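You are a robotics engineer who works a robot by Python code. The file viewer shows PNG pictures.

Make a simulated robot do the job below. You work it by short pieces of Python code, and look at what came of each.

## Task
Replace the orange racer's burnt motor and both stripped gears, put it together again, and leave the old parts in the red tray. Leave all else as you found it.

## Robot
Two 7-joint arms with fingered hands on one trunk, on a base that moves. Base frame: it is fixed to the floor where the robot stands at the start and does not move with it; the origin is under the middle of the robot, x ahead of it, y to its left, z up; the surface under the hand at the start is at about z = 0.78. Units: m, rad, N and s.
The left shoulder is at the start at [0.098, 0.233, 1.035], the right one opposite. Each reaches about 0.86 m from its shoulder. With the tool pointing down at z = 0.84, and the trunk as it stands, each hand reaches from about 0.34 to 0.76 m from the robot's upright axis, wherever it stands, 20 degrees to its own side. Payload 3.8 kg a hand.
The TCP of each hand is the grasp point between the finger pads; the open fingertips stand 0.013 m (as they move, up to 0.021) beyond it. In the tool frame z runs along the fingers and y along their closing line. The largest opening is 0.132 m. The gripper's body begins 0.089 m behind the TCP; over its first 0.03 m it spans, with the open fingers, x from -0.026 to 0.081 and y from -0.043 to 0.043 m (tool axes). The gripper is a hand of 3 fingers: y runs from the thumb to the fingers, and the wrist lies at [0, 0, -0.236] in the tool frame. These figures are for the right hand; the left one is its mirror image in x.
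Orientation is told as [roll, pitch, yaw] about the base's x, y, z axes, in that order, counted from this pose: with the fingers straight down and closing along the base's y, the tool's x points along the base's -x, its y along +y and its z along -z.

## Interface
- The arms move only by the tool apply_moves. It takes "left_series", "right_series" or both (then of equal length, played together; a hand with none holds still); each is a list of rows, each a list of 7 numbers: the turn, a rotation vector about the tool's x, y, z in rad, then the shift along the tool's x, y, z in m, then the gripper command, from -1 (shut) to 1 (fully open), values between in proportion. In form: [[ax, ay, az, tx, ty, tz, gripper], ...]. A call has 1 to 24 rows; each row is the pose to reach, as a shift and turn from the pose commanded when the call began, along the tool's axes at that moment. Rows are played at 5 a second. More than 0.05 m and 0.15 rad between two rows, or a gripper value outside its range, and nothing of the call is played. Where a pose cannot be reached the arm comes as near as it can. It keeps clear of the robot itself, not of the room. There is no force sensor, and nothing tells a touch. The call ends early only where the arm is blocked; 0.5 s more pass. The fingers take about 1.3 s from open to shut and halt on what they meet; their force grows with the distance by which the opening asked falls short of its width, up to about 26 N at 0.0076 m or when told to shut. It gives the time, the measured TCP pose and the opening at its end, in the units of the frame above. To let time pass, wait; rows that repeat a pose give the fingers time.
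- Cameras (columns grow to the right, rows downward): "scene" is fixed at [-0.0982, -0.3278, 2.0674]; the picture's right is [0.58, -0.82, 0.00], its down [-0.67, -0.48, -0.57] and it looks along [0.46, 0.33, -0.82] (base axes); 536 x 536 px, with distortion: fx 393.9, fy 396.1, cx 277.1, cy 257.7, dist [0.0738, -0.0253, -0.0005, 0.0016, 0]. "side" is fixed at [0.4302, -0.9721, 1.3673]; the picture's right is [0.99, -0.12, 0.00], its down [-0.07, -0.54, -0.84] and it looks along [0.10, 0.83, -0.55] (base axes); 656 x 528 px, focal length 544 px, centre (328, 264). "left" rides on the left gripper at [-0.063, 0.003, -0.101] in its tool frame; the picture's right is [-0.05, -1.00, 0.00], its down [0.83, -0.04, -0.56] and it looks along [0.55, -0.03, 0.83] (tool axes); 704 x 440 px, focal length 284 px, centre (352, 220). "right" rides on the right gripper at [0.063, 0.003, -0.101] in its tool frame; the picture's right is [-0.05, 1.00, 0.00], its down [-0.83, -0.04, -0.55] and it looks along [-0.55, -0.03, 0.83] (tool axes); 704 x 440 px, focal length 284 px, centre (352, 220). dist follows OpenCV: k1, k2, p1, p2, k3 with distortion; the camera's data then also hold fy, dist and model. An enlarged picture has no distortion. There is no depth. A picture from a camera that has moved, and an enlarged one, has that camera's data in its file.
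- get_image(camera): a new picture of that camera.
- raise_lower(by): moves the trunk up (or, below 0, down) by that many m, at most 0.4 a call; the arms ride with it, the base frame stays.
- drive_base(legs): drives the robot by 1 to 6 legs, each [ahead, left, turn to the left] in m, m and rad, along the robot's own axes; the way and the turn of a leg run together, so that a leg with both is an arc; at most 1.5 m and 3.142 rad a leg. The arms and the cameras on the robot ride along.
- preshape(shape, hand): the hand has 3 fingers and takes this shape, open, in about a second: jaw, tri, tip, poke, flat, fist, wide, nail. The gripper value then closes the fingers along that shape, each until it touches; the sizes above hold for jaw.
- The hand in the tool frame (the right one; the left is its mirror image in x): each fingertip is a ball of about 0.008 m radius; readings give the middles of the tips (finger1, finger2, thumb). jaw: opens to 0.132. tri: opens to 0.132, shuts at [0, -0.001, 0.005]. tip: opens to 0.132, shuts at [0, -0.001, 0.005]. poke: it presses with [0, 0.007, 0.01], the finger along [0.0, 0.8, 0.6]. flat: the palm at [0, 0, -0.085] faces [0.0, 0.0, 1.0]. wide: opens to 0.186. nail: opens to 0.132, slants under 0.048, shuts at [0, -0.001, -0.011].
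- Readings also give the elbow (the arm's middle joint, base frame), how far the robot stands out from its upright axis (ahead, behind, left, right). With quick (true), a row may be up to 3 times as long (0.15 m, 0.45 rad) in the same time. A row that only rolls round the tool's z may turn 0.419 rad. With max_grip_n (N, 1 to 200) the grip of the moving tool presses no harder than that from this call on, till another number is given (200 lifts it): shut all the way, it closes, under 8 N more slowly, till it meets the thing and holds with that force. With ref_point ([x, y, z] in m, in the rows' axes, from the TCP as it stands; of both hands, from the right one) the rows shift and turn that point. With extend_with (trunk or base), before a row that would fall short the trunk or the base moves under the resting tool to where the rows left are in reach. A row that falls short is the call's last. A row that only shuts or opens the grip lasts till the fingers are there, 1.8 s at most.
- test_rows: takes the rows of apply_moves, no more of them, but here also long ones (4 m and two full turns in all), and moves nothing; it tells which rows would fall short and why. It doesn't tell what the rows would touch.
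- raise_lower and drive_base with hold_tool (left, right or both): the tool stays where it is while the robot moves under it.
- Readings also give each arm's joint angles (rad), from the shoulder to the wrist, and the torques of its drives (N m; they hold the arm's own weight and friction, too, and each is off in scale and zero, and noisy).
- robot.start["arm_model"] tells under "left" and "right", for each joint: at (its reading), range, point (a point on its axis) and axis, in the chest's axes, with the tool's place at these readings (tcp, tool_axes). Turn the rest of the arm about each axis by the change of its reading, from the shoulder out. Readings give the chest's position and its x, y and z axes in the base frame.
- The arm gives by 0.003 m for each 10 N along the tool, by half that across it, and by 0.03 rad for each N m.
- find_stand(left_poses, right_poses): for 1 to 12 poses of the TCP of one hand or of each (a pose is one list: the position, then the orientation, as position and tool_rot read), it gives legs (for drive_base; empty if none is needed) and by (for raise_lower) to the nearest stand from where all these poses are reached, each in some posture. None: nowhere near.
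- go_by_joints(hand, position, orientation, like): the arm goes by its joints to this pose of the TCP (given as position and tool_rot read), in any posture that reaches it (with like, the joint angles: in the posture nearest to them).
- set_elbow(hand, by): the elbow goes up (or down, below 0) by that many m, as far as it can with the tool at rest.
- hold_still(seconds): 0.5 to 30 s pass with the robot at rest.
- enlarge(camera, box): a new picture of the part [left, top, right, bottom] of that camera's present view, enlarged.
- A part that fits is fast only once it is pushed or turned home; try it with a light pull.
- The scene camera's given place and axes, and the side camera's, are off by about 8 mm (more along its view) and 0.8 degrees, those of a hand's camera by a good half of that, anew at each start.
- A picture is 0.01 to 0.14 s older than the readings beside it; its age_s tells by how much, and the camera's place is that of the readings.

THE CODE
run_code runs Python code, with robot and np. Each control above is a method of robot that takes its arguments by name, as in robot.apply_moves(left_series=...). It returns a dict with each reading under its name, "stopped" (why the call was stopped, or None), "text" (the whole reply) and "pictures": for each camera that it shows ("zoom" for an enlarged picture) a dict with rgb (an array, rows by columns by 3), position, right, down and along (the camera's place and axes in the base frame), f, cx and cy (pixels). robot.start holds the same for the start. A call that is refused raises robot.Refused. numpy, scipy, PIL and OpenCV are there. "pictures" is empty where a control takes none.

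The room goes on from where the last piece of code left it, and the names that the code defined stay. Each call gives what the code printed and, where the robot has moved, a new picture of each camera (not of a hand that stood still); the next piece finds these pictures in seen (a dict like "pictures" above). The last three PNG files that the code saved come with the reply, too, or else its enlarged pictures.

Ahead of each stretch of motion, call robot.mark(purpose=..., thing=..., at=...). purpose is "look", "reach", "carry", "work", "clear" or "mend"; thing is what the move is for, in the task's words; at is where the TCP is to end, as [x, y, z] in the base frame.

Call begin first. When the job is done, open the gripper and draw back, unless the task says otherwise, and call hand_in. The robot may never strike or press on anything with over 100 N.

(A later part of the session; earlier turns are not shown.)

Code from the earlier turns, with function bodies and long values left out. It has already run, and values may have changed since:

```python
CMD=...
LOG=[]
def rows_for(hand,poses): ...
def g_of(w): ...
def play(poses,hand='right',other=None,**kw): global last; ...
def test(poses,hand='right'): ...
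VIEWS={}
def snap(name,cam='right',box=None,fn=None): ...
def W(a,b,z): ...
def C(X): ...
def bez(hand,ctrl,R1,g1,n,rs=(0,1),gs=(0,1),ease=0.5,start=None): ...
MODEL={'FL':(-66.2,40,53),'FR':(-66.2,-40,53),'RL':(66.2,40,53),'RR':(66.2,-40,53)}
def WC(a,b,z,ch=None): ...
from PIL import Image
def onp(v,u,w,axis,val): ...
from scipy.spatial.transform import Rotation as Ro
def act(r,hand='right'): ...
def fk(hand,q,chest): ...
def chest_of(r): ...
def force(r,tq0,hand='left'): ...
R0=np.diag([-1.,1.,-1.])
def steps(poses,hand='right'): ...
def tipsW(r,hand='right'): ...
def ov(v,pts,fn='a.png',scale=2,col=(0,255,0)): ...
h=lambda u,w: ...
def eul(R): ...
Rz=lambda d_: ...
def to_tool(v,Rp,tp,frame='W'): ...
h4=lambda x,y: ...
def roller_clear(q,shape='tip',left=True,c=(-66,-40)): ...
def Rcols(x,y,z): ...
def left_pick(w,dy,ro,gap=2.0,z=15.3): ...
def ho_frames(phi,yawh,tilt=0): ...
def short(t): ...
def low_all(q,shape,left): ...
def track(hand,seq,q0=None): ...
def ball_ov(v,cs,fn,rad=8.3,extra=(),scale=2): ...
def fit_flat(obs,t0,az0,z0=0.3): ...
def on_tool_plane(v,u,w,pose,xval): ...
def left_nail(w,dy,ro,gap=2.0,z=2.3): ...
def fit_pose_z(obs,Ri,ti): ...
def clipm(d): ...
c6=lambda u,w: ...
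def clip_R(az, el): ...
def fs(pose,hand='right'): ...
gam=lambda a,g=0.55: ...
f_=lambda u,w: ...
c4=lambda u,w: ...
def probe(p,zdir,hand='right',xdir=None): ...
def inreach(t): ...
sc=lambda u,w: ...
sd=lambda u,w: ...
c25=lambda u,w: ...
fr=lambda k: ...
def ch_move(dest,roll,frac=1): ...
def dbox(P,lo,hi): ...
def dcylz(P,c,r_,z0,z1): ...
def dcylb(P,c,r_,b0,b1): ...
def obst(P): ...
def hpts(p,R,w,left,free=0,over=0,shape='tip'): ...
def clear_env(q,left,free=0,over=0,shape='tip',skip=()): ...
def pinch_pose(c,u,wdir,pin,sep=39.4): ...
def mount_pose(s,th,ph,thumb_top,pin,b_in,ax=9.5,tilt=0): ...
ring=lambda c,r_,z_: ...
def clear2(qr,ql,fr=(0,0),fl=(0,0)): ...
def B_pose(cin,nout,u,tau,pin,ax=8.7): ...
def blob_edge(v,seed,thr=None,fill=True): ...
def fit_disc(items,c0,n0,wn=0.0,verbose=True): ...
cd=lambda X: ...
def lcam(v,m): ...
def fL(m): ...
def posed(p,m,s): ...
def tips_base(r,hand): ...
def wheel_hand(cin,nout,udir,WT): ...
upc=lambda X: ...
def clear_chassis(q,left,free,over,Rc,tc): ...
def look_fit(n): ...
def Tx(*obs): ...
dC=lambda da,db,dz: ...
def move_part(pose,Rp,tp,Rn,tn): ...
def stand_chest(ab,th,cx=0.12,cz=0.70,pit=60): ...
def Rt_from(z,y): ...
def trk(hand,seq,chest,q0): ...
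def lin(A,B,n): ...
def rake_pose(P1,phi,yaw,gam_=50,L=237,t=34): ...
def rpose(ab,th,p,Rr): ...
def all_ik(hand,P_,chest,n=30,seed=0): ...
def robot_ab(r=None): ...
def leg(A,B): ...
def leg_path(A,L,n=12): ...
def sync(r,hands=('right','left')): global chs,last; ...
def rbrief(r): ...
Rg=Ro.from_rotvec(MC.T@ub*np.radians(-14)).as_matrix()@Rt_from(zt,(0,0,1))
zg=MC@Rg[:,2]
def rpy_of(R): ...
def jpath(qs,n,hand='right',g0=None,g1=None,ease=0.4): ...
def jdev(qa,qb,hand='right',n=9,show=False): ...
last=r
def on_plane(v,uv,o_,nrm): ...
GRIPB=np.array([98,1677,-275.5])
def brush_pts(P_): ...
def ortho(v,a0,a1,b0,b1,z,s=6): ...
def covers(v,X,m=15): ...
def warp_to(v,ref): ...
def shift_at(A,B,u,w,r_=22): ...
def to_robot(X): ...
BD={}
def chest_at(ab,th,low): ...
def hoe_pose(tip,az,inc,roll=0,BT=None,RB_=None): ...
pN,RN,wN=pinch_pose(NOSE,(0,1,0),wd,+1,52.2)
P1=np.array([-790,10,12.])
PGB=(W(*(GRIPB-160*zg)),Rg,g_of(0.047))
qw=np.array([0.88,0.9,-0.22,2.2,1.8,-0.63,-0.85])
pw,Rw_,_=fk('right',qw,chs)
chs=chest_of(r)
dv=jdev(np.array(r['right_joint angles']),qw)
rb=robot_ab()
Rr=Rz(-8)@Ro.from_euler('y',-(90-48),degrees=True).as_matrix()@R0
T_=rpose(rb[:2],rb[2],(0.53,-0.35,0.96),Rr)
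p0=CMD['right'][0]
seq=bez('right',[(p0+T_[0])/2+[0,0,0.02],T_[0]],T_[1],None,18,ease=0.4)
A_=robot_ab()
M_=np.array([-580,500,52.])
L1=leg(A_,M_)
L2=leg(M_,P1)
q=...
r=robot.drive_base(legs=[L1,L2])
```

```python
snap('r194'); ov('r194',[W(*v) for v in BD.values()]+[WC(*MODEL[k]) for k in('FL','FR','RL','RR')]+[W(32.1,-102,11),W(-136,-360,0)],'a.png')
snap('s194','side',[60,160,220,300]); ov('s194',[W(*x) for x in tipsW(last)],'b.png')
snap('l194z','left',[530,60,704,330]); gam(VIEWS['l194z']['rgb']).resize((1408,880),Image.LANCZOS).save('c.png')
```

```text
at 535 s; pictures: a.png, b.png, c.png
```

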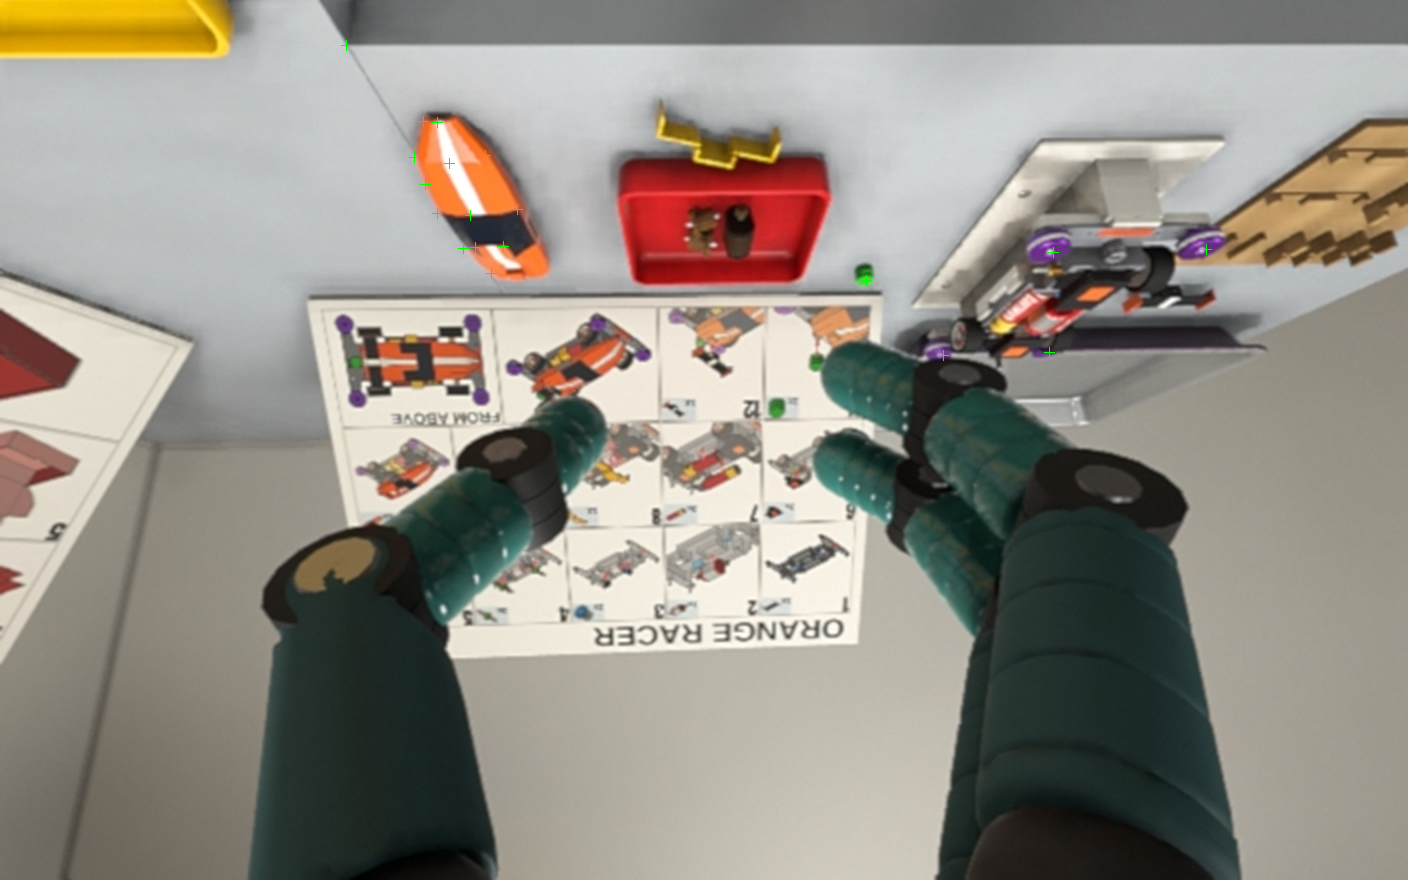

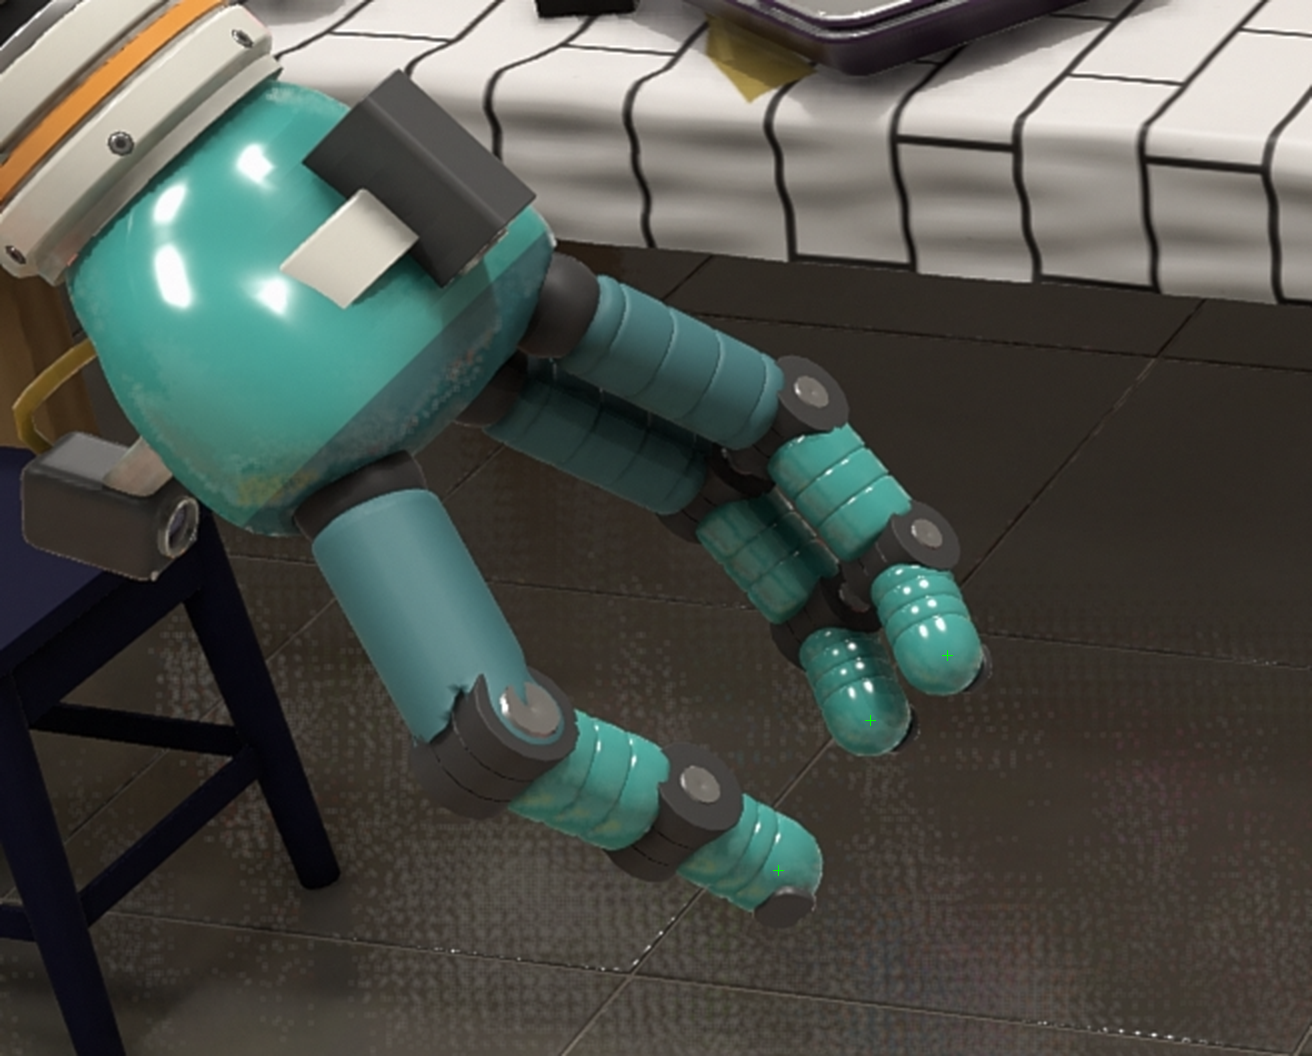

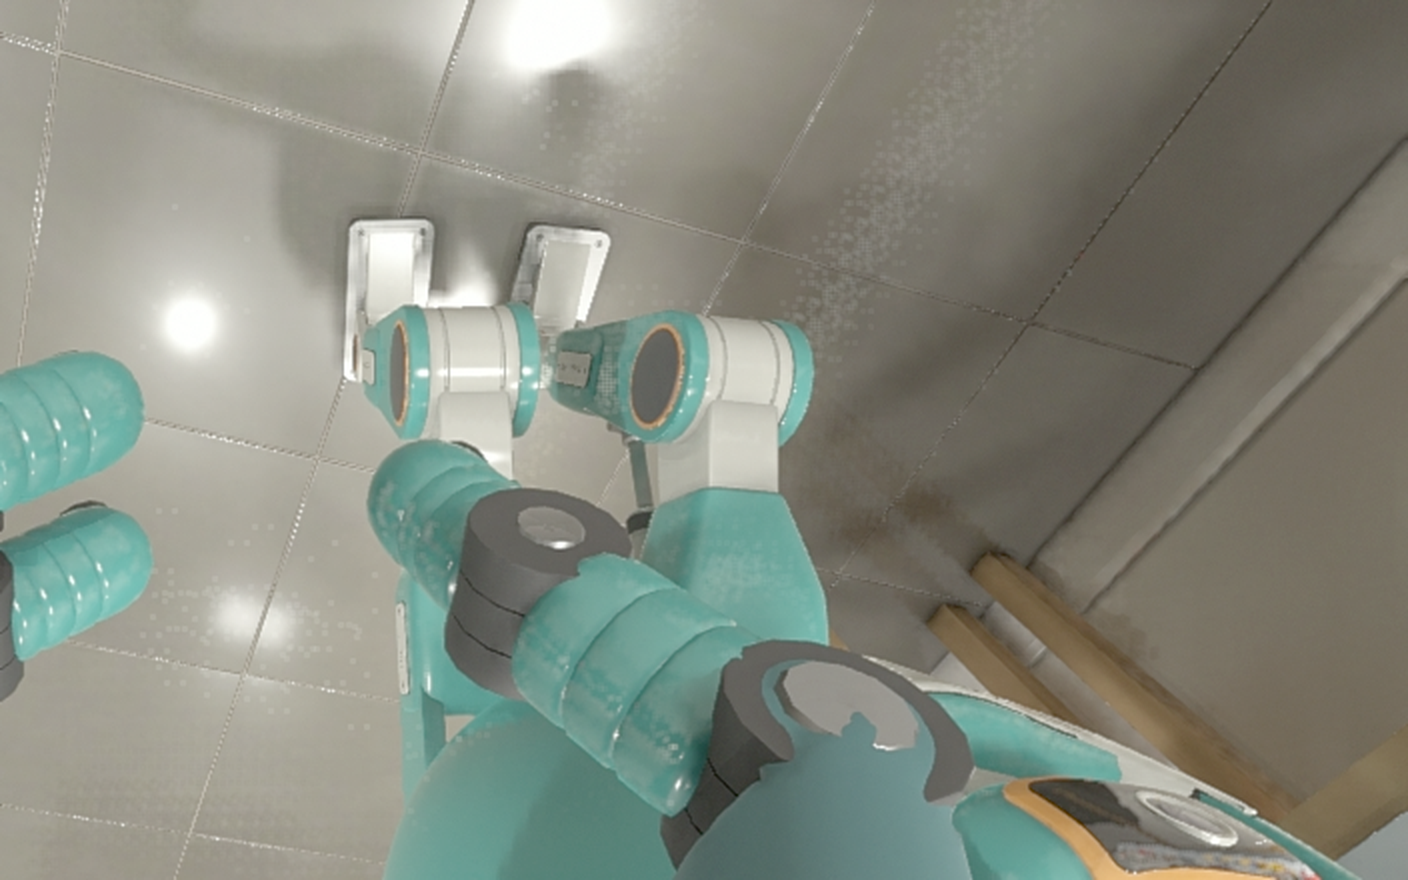

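```python
print([onp('l194z',*h(*uv),2,-780) for uv in[(975,570),(930,622),(830,640),(1197,368)]])
zN=RN[:,2]; PRE=(pN-0.040*zN+[0,0,0.010],RN,g_of(0.047))
p0=CMD['right'][0]; seq=bez('right',[PRE[0]-0.05*zN+[0,0,0.03],PRE[0]],RN,PRE[2],13,rs=(0,0.85),ease=0.7); print(steps(seq))
def table_clear(Pn,rn):
    return {k:round(float((v-rn).min()),1) for k,v in dict(main=dbox(Pn,(-136,-360,-30),(450,315,0)),rtable=dbox(Pn,(-2000,-960,-30),(450,-360,0)),ytray=dbox(Pn,(-500,-700,0),(-149,-391,21)),apron=dbox(Pn,(-2000,-425,-95),(400,-398,-30)),mapron=dbox(Pn,(-100,-400,-95),(-70,280,-30)),leg=dbox(Pn,(-116,-432,-780),(-62,-384,-30)),floor=Pn[:,2]+780,skirt=Pn[:,1]+940).items()}
print([min(table_clear(*hpts(s_[0],s_[1],47,False)).items(),key=lambda kv:kv[1]) for s_ in seq[::3]])
print(trk('right',seq,chs,last['right_joint angles']))
tr=robot.test_rows(right_series=rows_for('right',seq))['text']; print(tr); assert 'every row is in reach' in tr
robot.mark(purpose='mend',thing='racer body, to rake the fallen wheel',at=[float(x) for x in pN])
r=play(seq,'right'); rbrief(r); print(tipsW(r))
snap('r195'); ov('r195',[W(*v) for v in BD.values()]+[W(-136,-360,0)],'a.png')
snap('s195','side',[130,345,320,470]); ov('s195',[W(*x) for x in tipsW(last)],'b.png')
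```

```text
[array([-978.2, -866.3, -780. ]), array([-1080.6,  -864.7,  -780. ]), array([-1149.3,  -735.2,  -780. ]), array([-630.6, -931.2, -780. ])]
(np.float64(0.020701078688033583), np.float64(0.04187630129108277))
[('main', 170.4), ('main', 143.0), ('ytray', 95.2), ('ytray', 43.9), ('ytray', 20.2)]
(array([ 0.367,  1.102,  0.293,  2.066,  0.476, -0.974, -0.595]), 0.23, 0.0, array([-666., -212.,  233.]), array([-578., -484.,   81.]), array([-328., -338.,  155.]))
every row is in reach
right fingertips at the last pose, as now bent (base frame): [[0.331, -0.405, 0.823], [0.339, -0.414, 0.843], [0.309, -0.467, 0.82]]
t 538.5 right pos [ 0.319 -0.437  0.829] err mm [1.6 0.4 0.7] rot err mrad [ 1. -3.  2.] w 0.0463 stopped None
t 538.5 stopped None robot [-790.7   11.7   11.5] out [0.619, 0.284, 0.577, 0.61] trunk [-0.325, 0.156] chest [-0.1671, 0.0909, 1.0251] [ 0.853 -0.087 -0.514]
  right [-115.5 -336.8   48.6] elbow [-577.5 -489.1   90.9] q [0.354, 1.147, 0.276, 2.066, 0.473, -0.955, -0.543] w 0.0463
  left [-520.3  350.9  200.4] elbow [-759.6  526.5  420.1] q [0.761, 2.201, 0.288, 2.239, -0.81, 1.56, -0.67] w 0.0291
[array([-113.3, -302.6,   42.7]), array([-102.9, -307.6,   63.4]), array([-114.8, -367.9,   40.1])]
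at 539 s; pictures: scene, right, side, a.png, b.png
```

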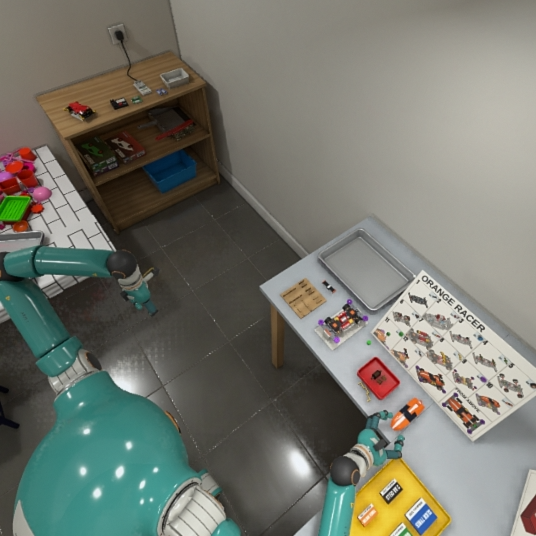

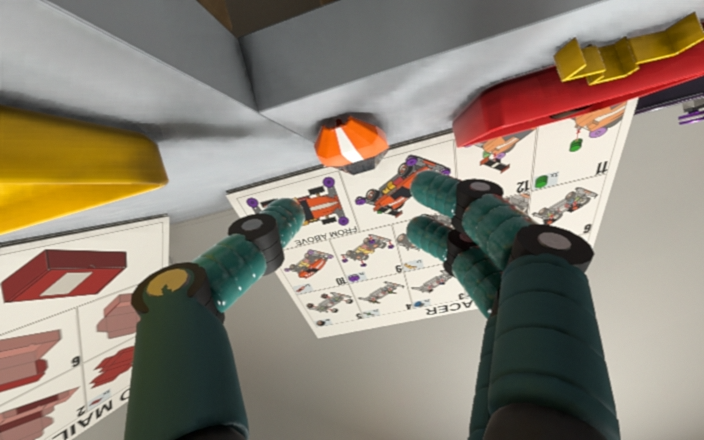

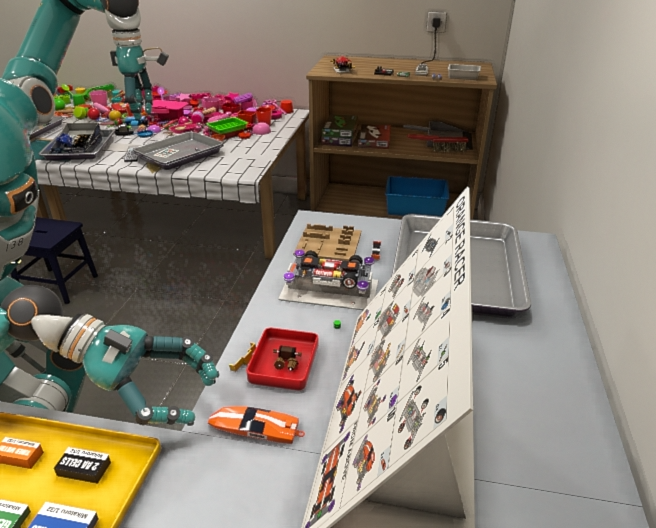

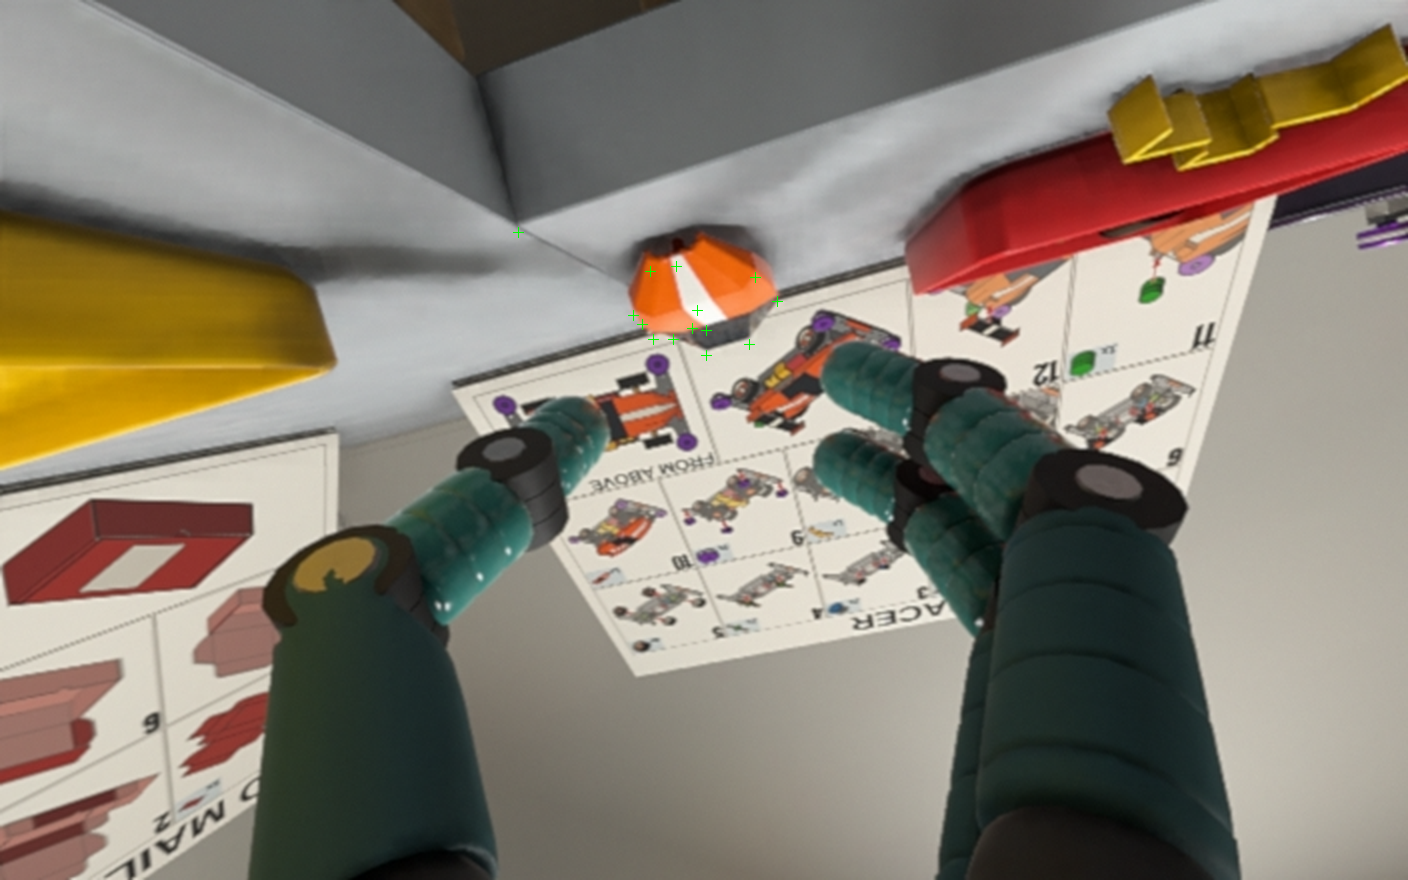

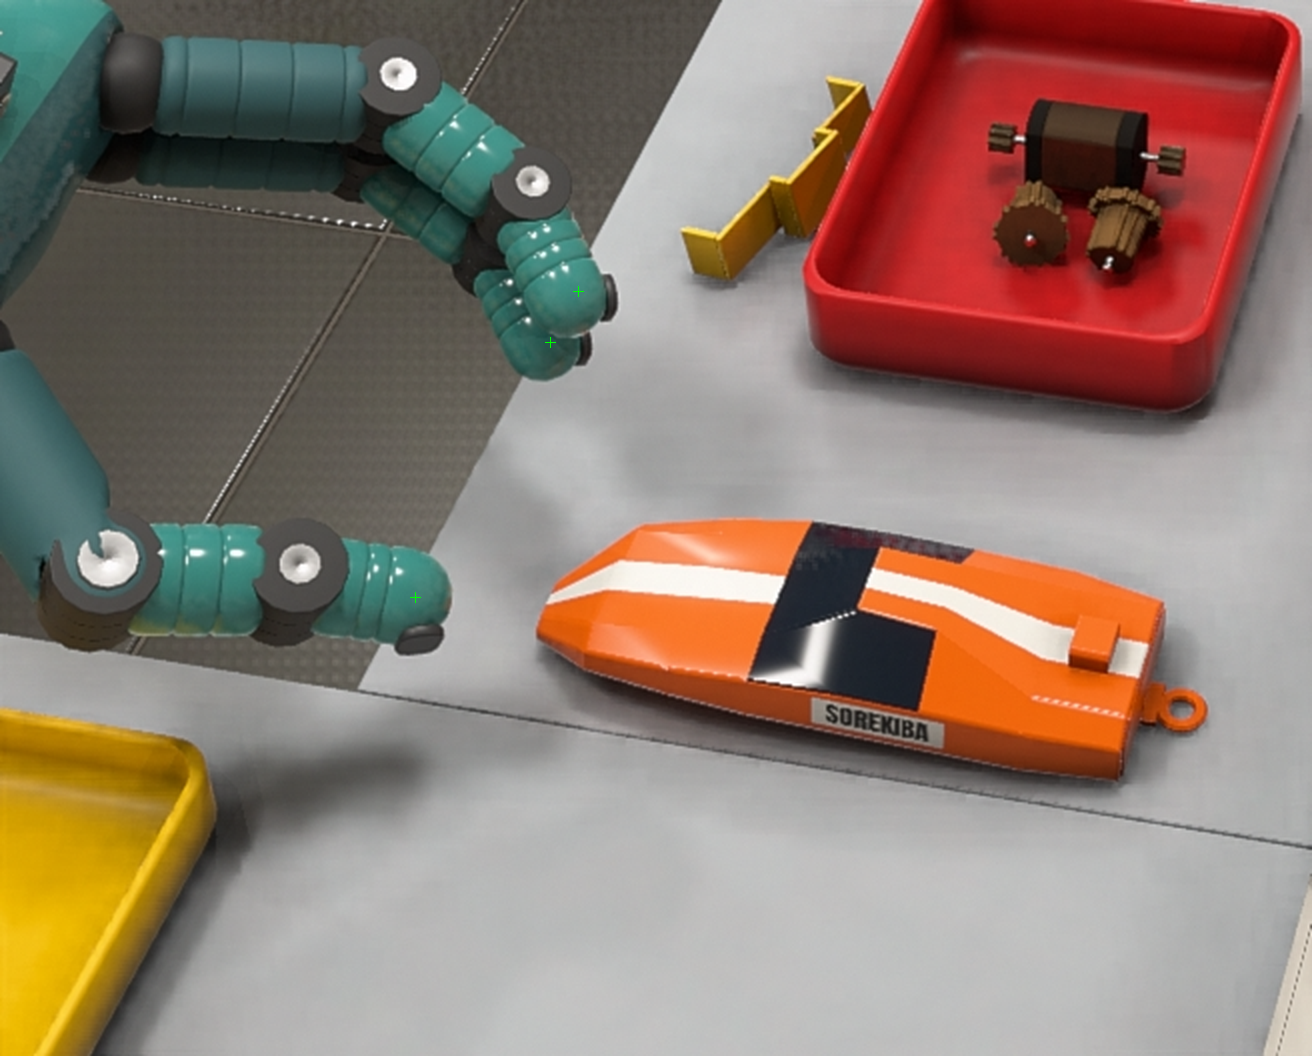

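```python
r=robot.set_elbow(hand='right',by=0.07); last=r; rbrief(r)
GN=(pN+[0,0,-0.0015],RN,g_of(0.0435))
seq=bez('right',[GN[0]-0.012*zN+[0,0,0.003],GN[0]],RN,GN[2],6,gs=(0,0.5),ease=0.7); o=trk('right',seq,chs,last['right_joint angles']); print(o)
assert o[3+1][2]>95
r=play(seq,'right'); rbrief(r); print(tipsW(r))
snap('r196'); ov('r196',[W(*v) for v in BD.values()]+[W(-136,-360,0)],'a.png')
snap('s196','side',[170,370,320,470]); ov('s196',[W(*x) for x in tipsW(last)],'b.png')
```

```text
t 539.4 stopped None robot [-790.7   11.7   11.5] out [0.619, 0.284, 0.578, 0.629] trunk [-0.325, 0.156] chest [-0.1676, 0.0913, 1.0238] [ 0.853 -0.087 -0.515]
  right [-115.5 -336.6   49.1] elbow [-565.6 -509.6  163.9] q [0.267, 1.388, 0.18, 2.063, 0.417, -0.84, -0.236] w 0.0463
  left [-520.3  351.   200.5] elbow [-763.2  522.8  420.3] q [0.763, 2.201, 0.288, 2.238, -0.81, 1.562, -0.67] w 0.0291
(array([ 0.447,  1.324, -0.003,  1.908,  0.378, -0.78 , -0.284]), 0.47, 0.0, array([-664., -211.,  232.]), array([-545., -497.,  138.]), array([-292., -338.,  126.]))
t 540.9 right pos [ 0.352 -0.448  0.8  ] err mm [0.7 0.1 1.8] rot err mrad [ 2. -2.  4.] w 0.0434 stopped None
t 540.9 stopped None robot [-790.7   11.7   11.5] out [0.654, 0.284, 0.577, 0.62] trunk [-0.325, 0.156] chest [-0.1675, 0.0912, 1.0238] [ 0.853 -0.087 -0.515]
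  right [ -80.7 -337.3   20. ] elbow [-545.  -500.9  136.9] q [0.452, 1.33, -0.003, 1.909, 0.38, -0.78, -0.279] w 0.0434
  left [-520.2  351.   200.4] elbow [-763.2  522.8  420.3] q [0.761, 2.203, 0.288, 2.238, -0.81, 1.562, -0.67] w 0.0291
[array([ -78.3, -304.6,   13.8]), array([ -67.3, -310.9,   35. ]), array([ -80.5, -368.2,   12.4])]
at 541 s; pictures: scene, right, side, a.png, b.png
```

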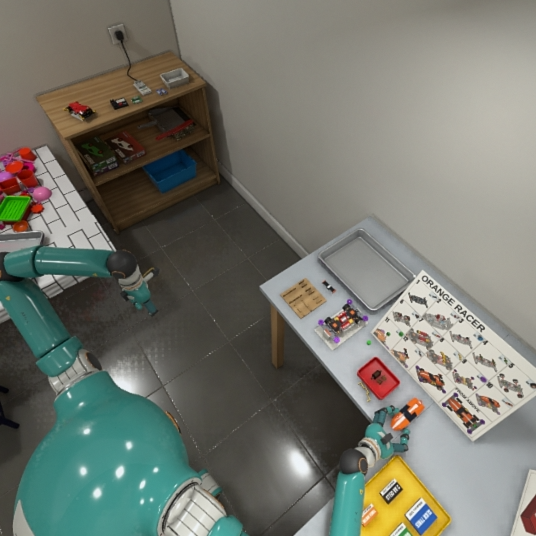

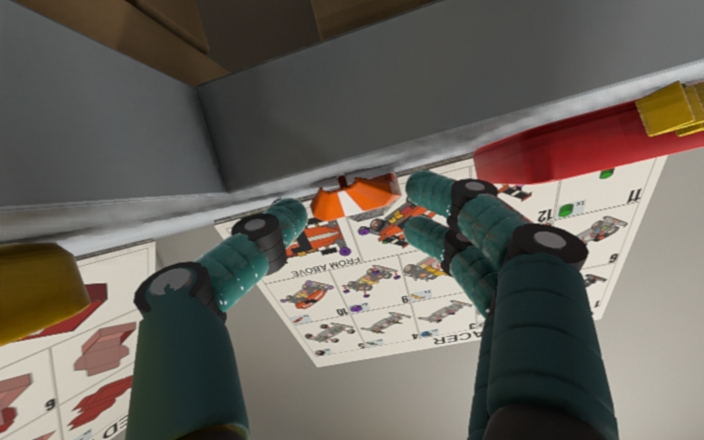

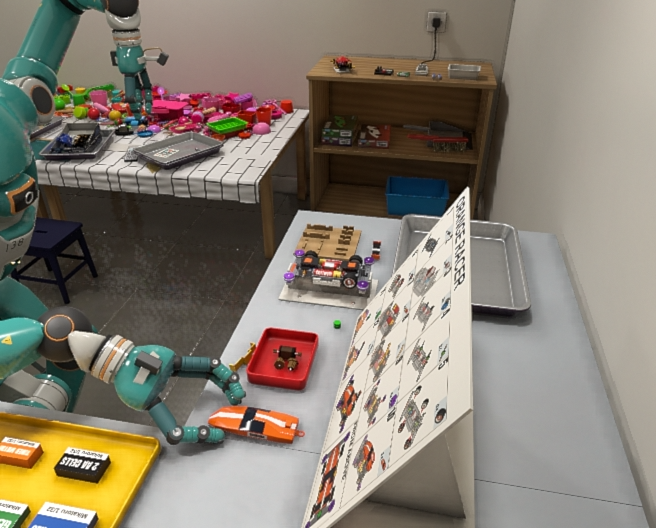

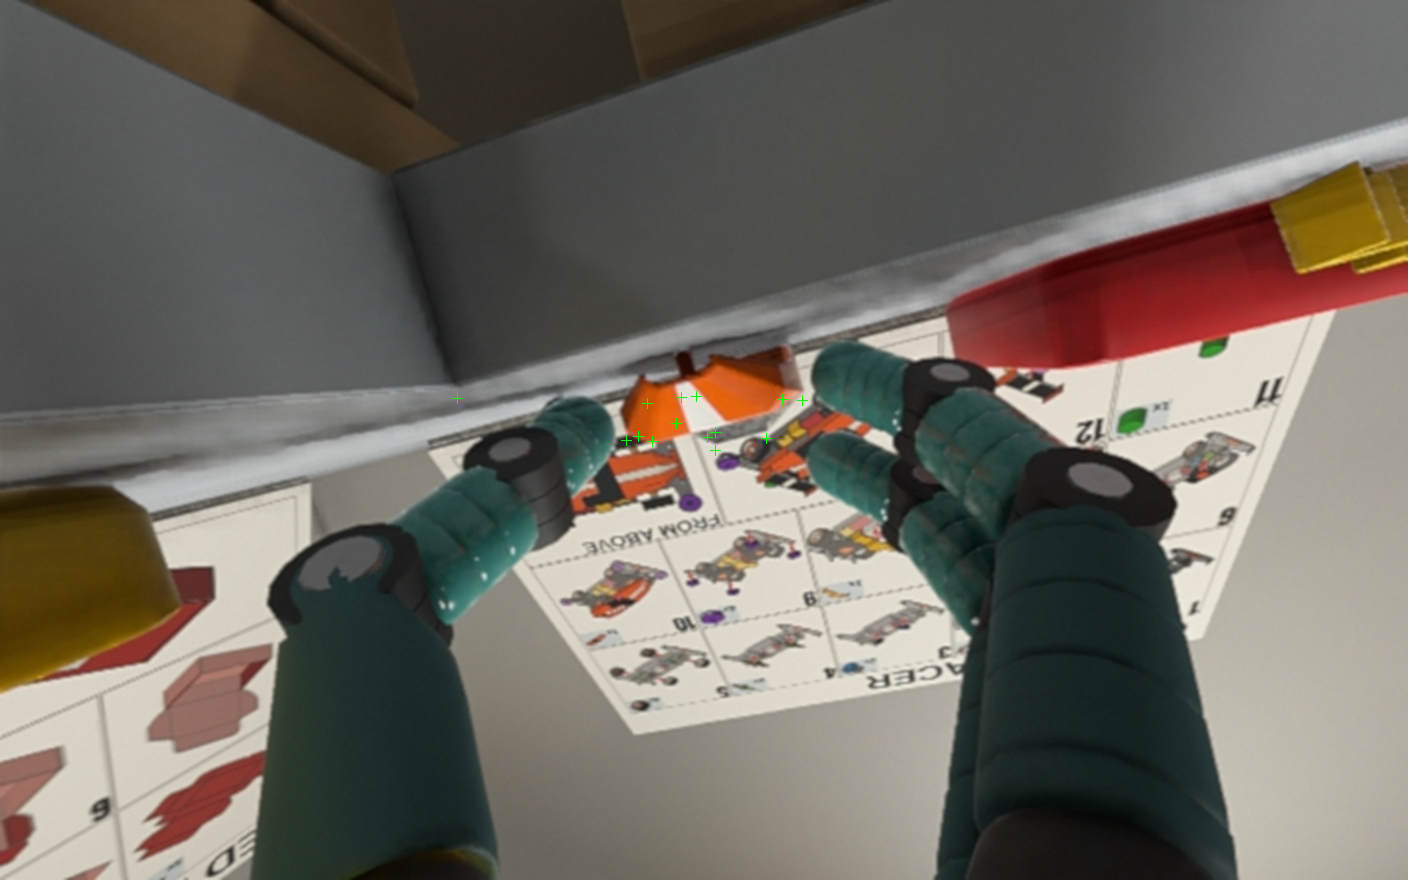

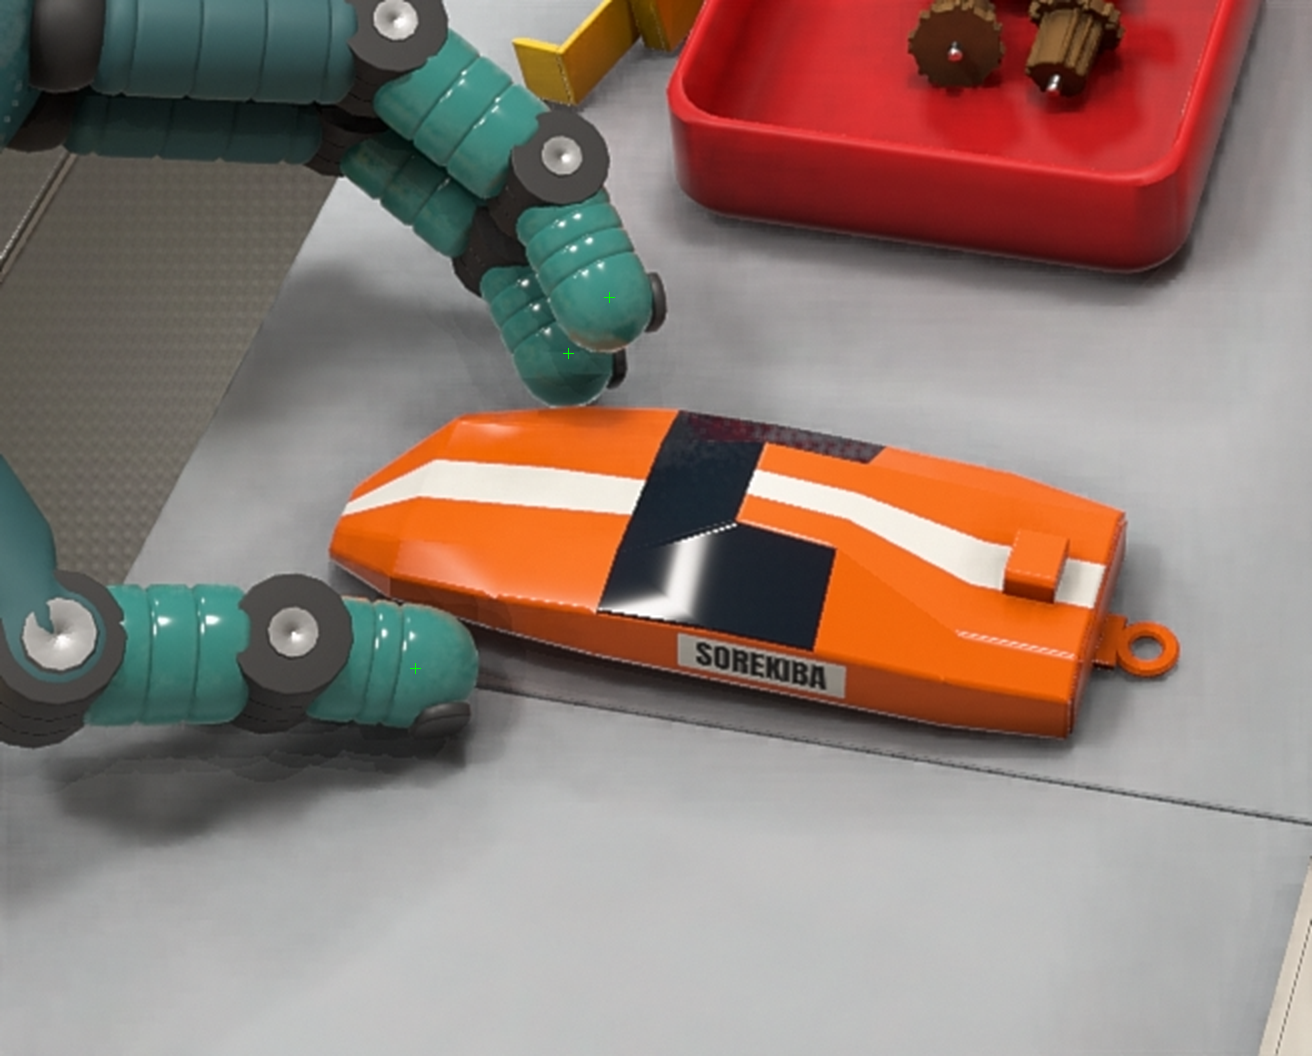

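```python
GN=(GN[0]+[0,0,-0.0032],RN,g_of(0.0435))
r=play([GN,GN],'right'); print(tipsW(r))
snap('r197','right',[280,150,440,250]); gam(VIEWS['r197']['rgb'],0.7).resize((1408,880),Image.LANCZOS).save('a.png')
```

```text
t 541.6 right pos [ 0.352 -0.447  0.799] err mm [-0.2  0.9  3.6] rot err mrad [-2. -3.  2.] w 0.0432 stopped None
[array([ -79.3, -304.2,   12.3]), array([ -68.3, -310.4,   33.5]), array([ -81.6, -367.7,   11.1])]
at 542 s; pictures: scene, side, a.png
```

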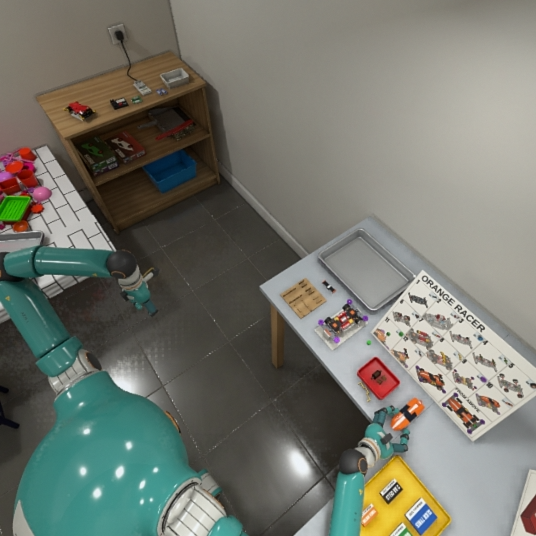

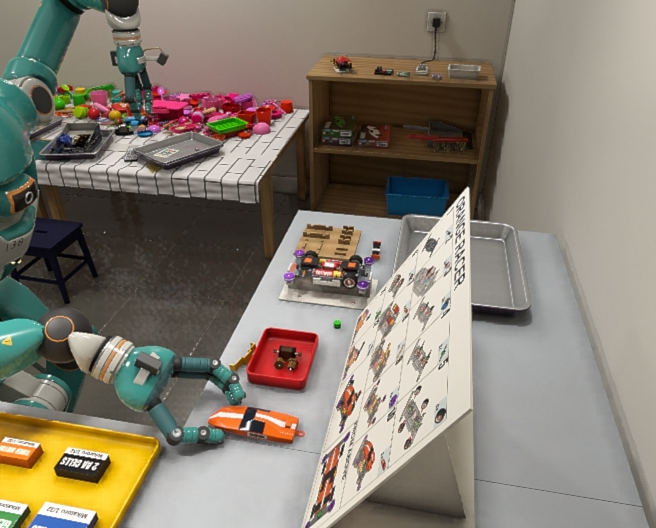

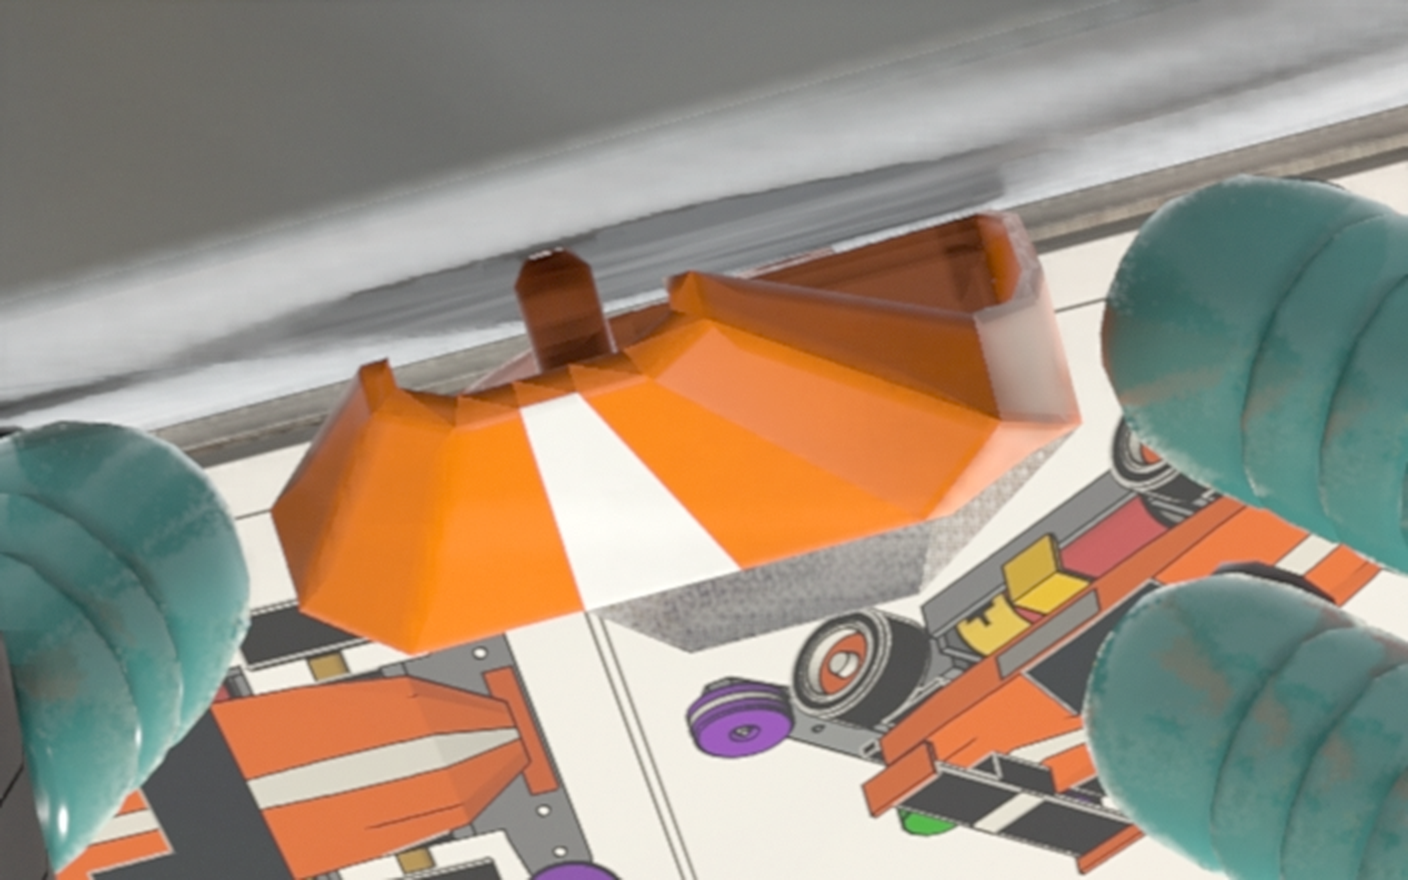

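```python
print(force(last,np.array(LOG[-2][2]['right_joint torques']),'right'),force(last,np.array(LOG[-3][2]['right_joint torques']),'right'))
for L_ in LOG[-3:]: print(L_[2]['right_joint torques'],L_[2]['chest position'],L_[2]['right_fingertips'])
pa,Ra=act(last); Pn,rn=hpts(pa,Ra,43.2,False); print(table_clear(Pn,rn))
snap('s197','side',[130,395,260,470]); Image.fromarray(VIEWS['s197']['rgb']).resize((1312,1056),Image.LANCZOS).save('b.png')
snap('c197','scene',[350,395,430,485]); Image.fromarray(VIEWS['c197']['rgb']).resize((1072,1072),Image.LANCZOS).save('c.png')
```

```text
[ 5.7  1.9 -5.1] [ 7.   0.9 -4.4]
[3.72, 9.3, 4.95, 3.36, -0.36, 0.44, 0.08] [-0.1671, 0.0909, 1.0251] [[0.0121, 0.0322, 0.0047], [-0.0116, 0.0328, 0.0047], [-0.0002, -0.032, 0.0044]]
[4.15, 9.63, 5.81, 2.82, -0.41, 0.38, -0.02] [-0.1675, 0.0912, 1.0238] [[0.012, 0.0307, 0.0051], [-0.0127, 0.0302, 0.0053], [-0.0007, -0.0316, 0.0035]]
[3.68, 8.32, 3.82, 2.33, 0.04, 0.19, 0.09] [-0.1678, 0.0914, 1.0238] [[0.012, 0.0307, 0.0051], [-0.0127, 0.0302, 0.0053], [-0.0007, -0.0316, 0.0035]]
{'main': 3.6, 'rtable': 2.2, 'ytray': 6.8, 'apron': 41.8, 'mapron': 32.2, 'leg': 36.1, 'floor': 772.5, 'skirt': 540.6}
at 542 s; pictures: b.png, c.png
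```

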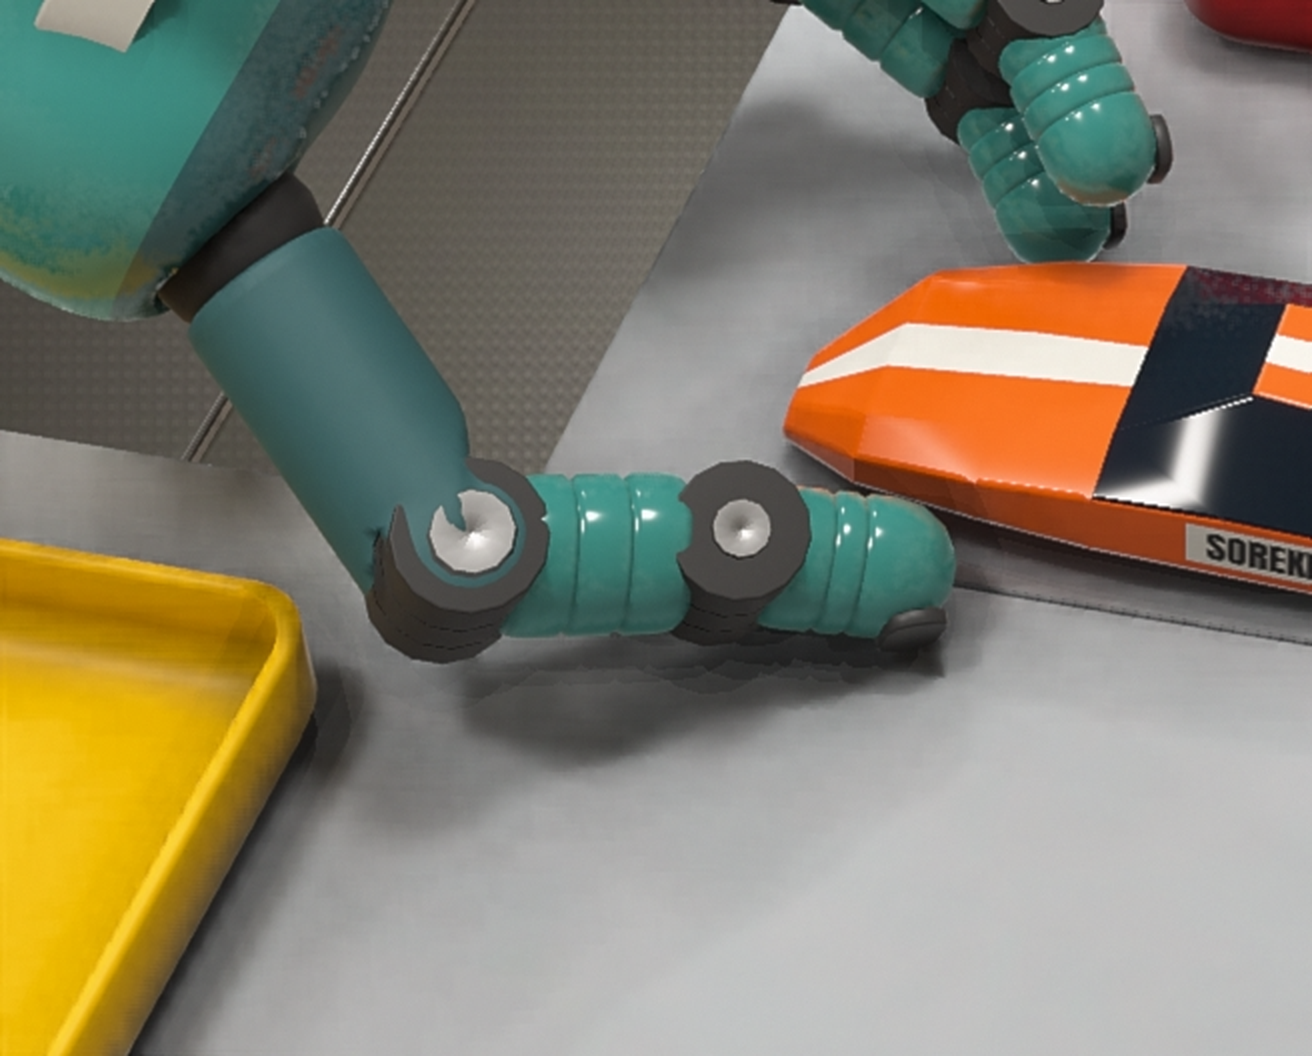

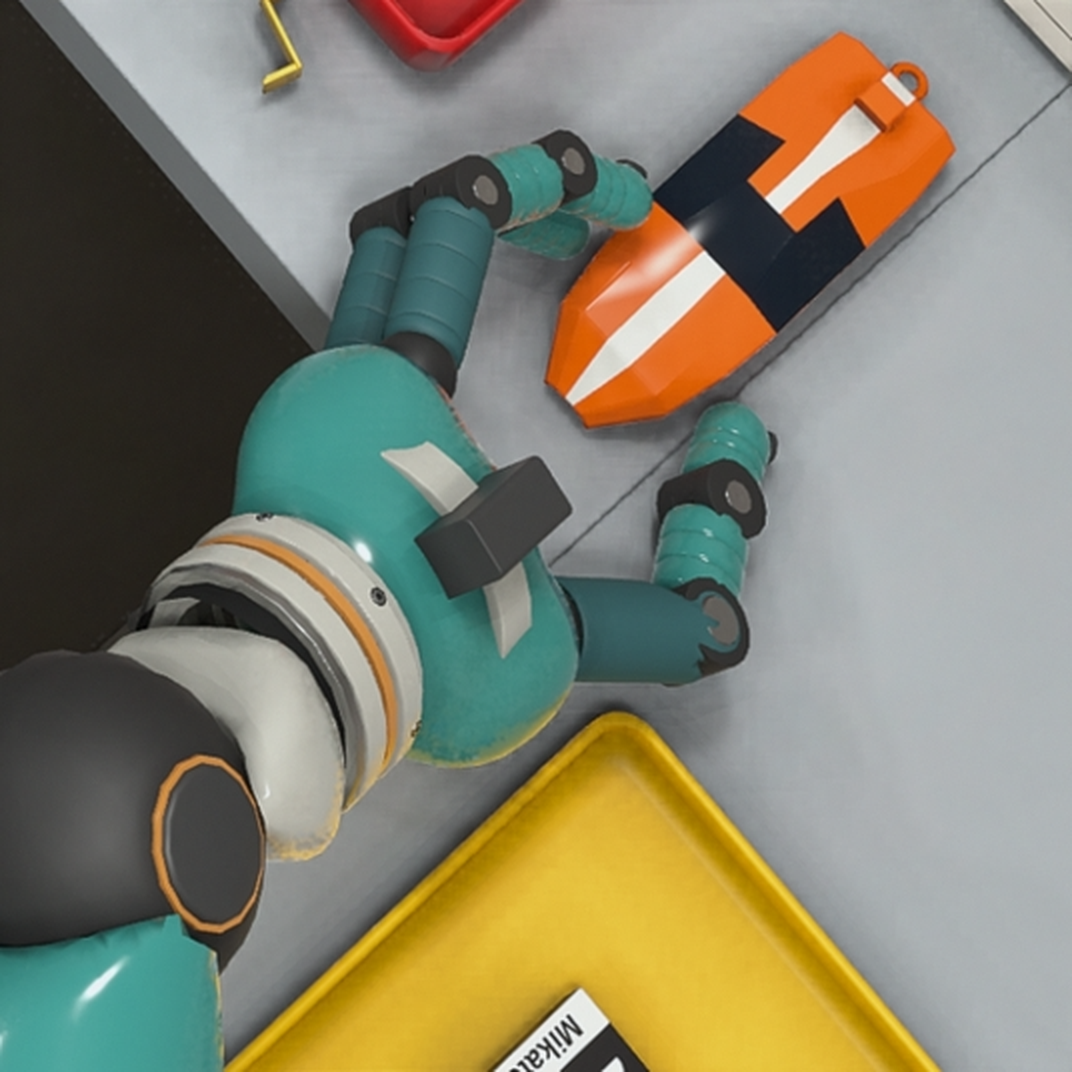

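```python
GN=(GN[0]+[0,0,0.0017],RN,g_of(0.0435))
r=play([(GN[0],RN,g_of(0.038)),(GN[0],RN,g_of(0.032)),(GN[0],RN,g_of(0.027)),(GN[0],RN,g_of(0.027))],'right',max_grip_n=16); print(tipsW(r),r['right_fingertips'])
snap('r198','right',[280,150,440,250]); gam(VIEWS['r198']['rgb'],0.7).resize((1408,880),Image.LANCZOS).save('a.png')
snap('s198','side',[170,370,320,470]); ov('s198',[W(*x) for x in tipsW(last)]+[W(*v) for v in BD.values()],'b.png')
```

```text
t 543.1 right pos [ 0.351 -0.448  0.798] err mm [-0.4  0.8  1.4] rot err mrad [ 1. -2.  1.] w 0.0313 stopped None
[array([ -79.4, -309.3,   10.6]), array([ -72.6, -324.1,   30. ]), array([ -81.3, -359.9,   11.8])] [[0.0119, 0.0256, 0.0057], [-0.0114, 0.016, 0.003], [-0.0002, -0.0235, 0.0034]]
at 543 s; pictures: scene, right, side, a.png, b.png
```

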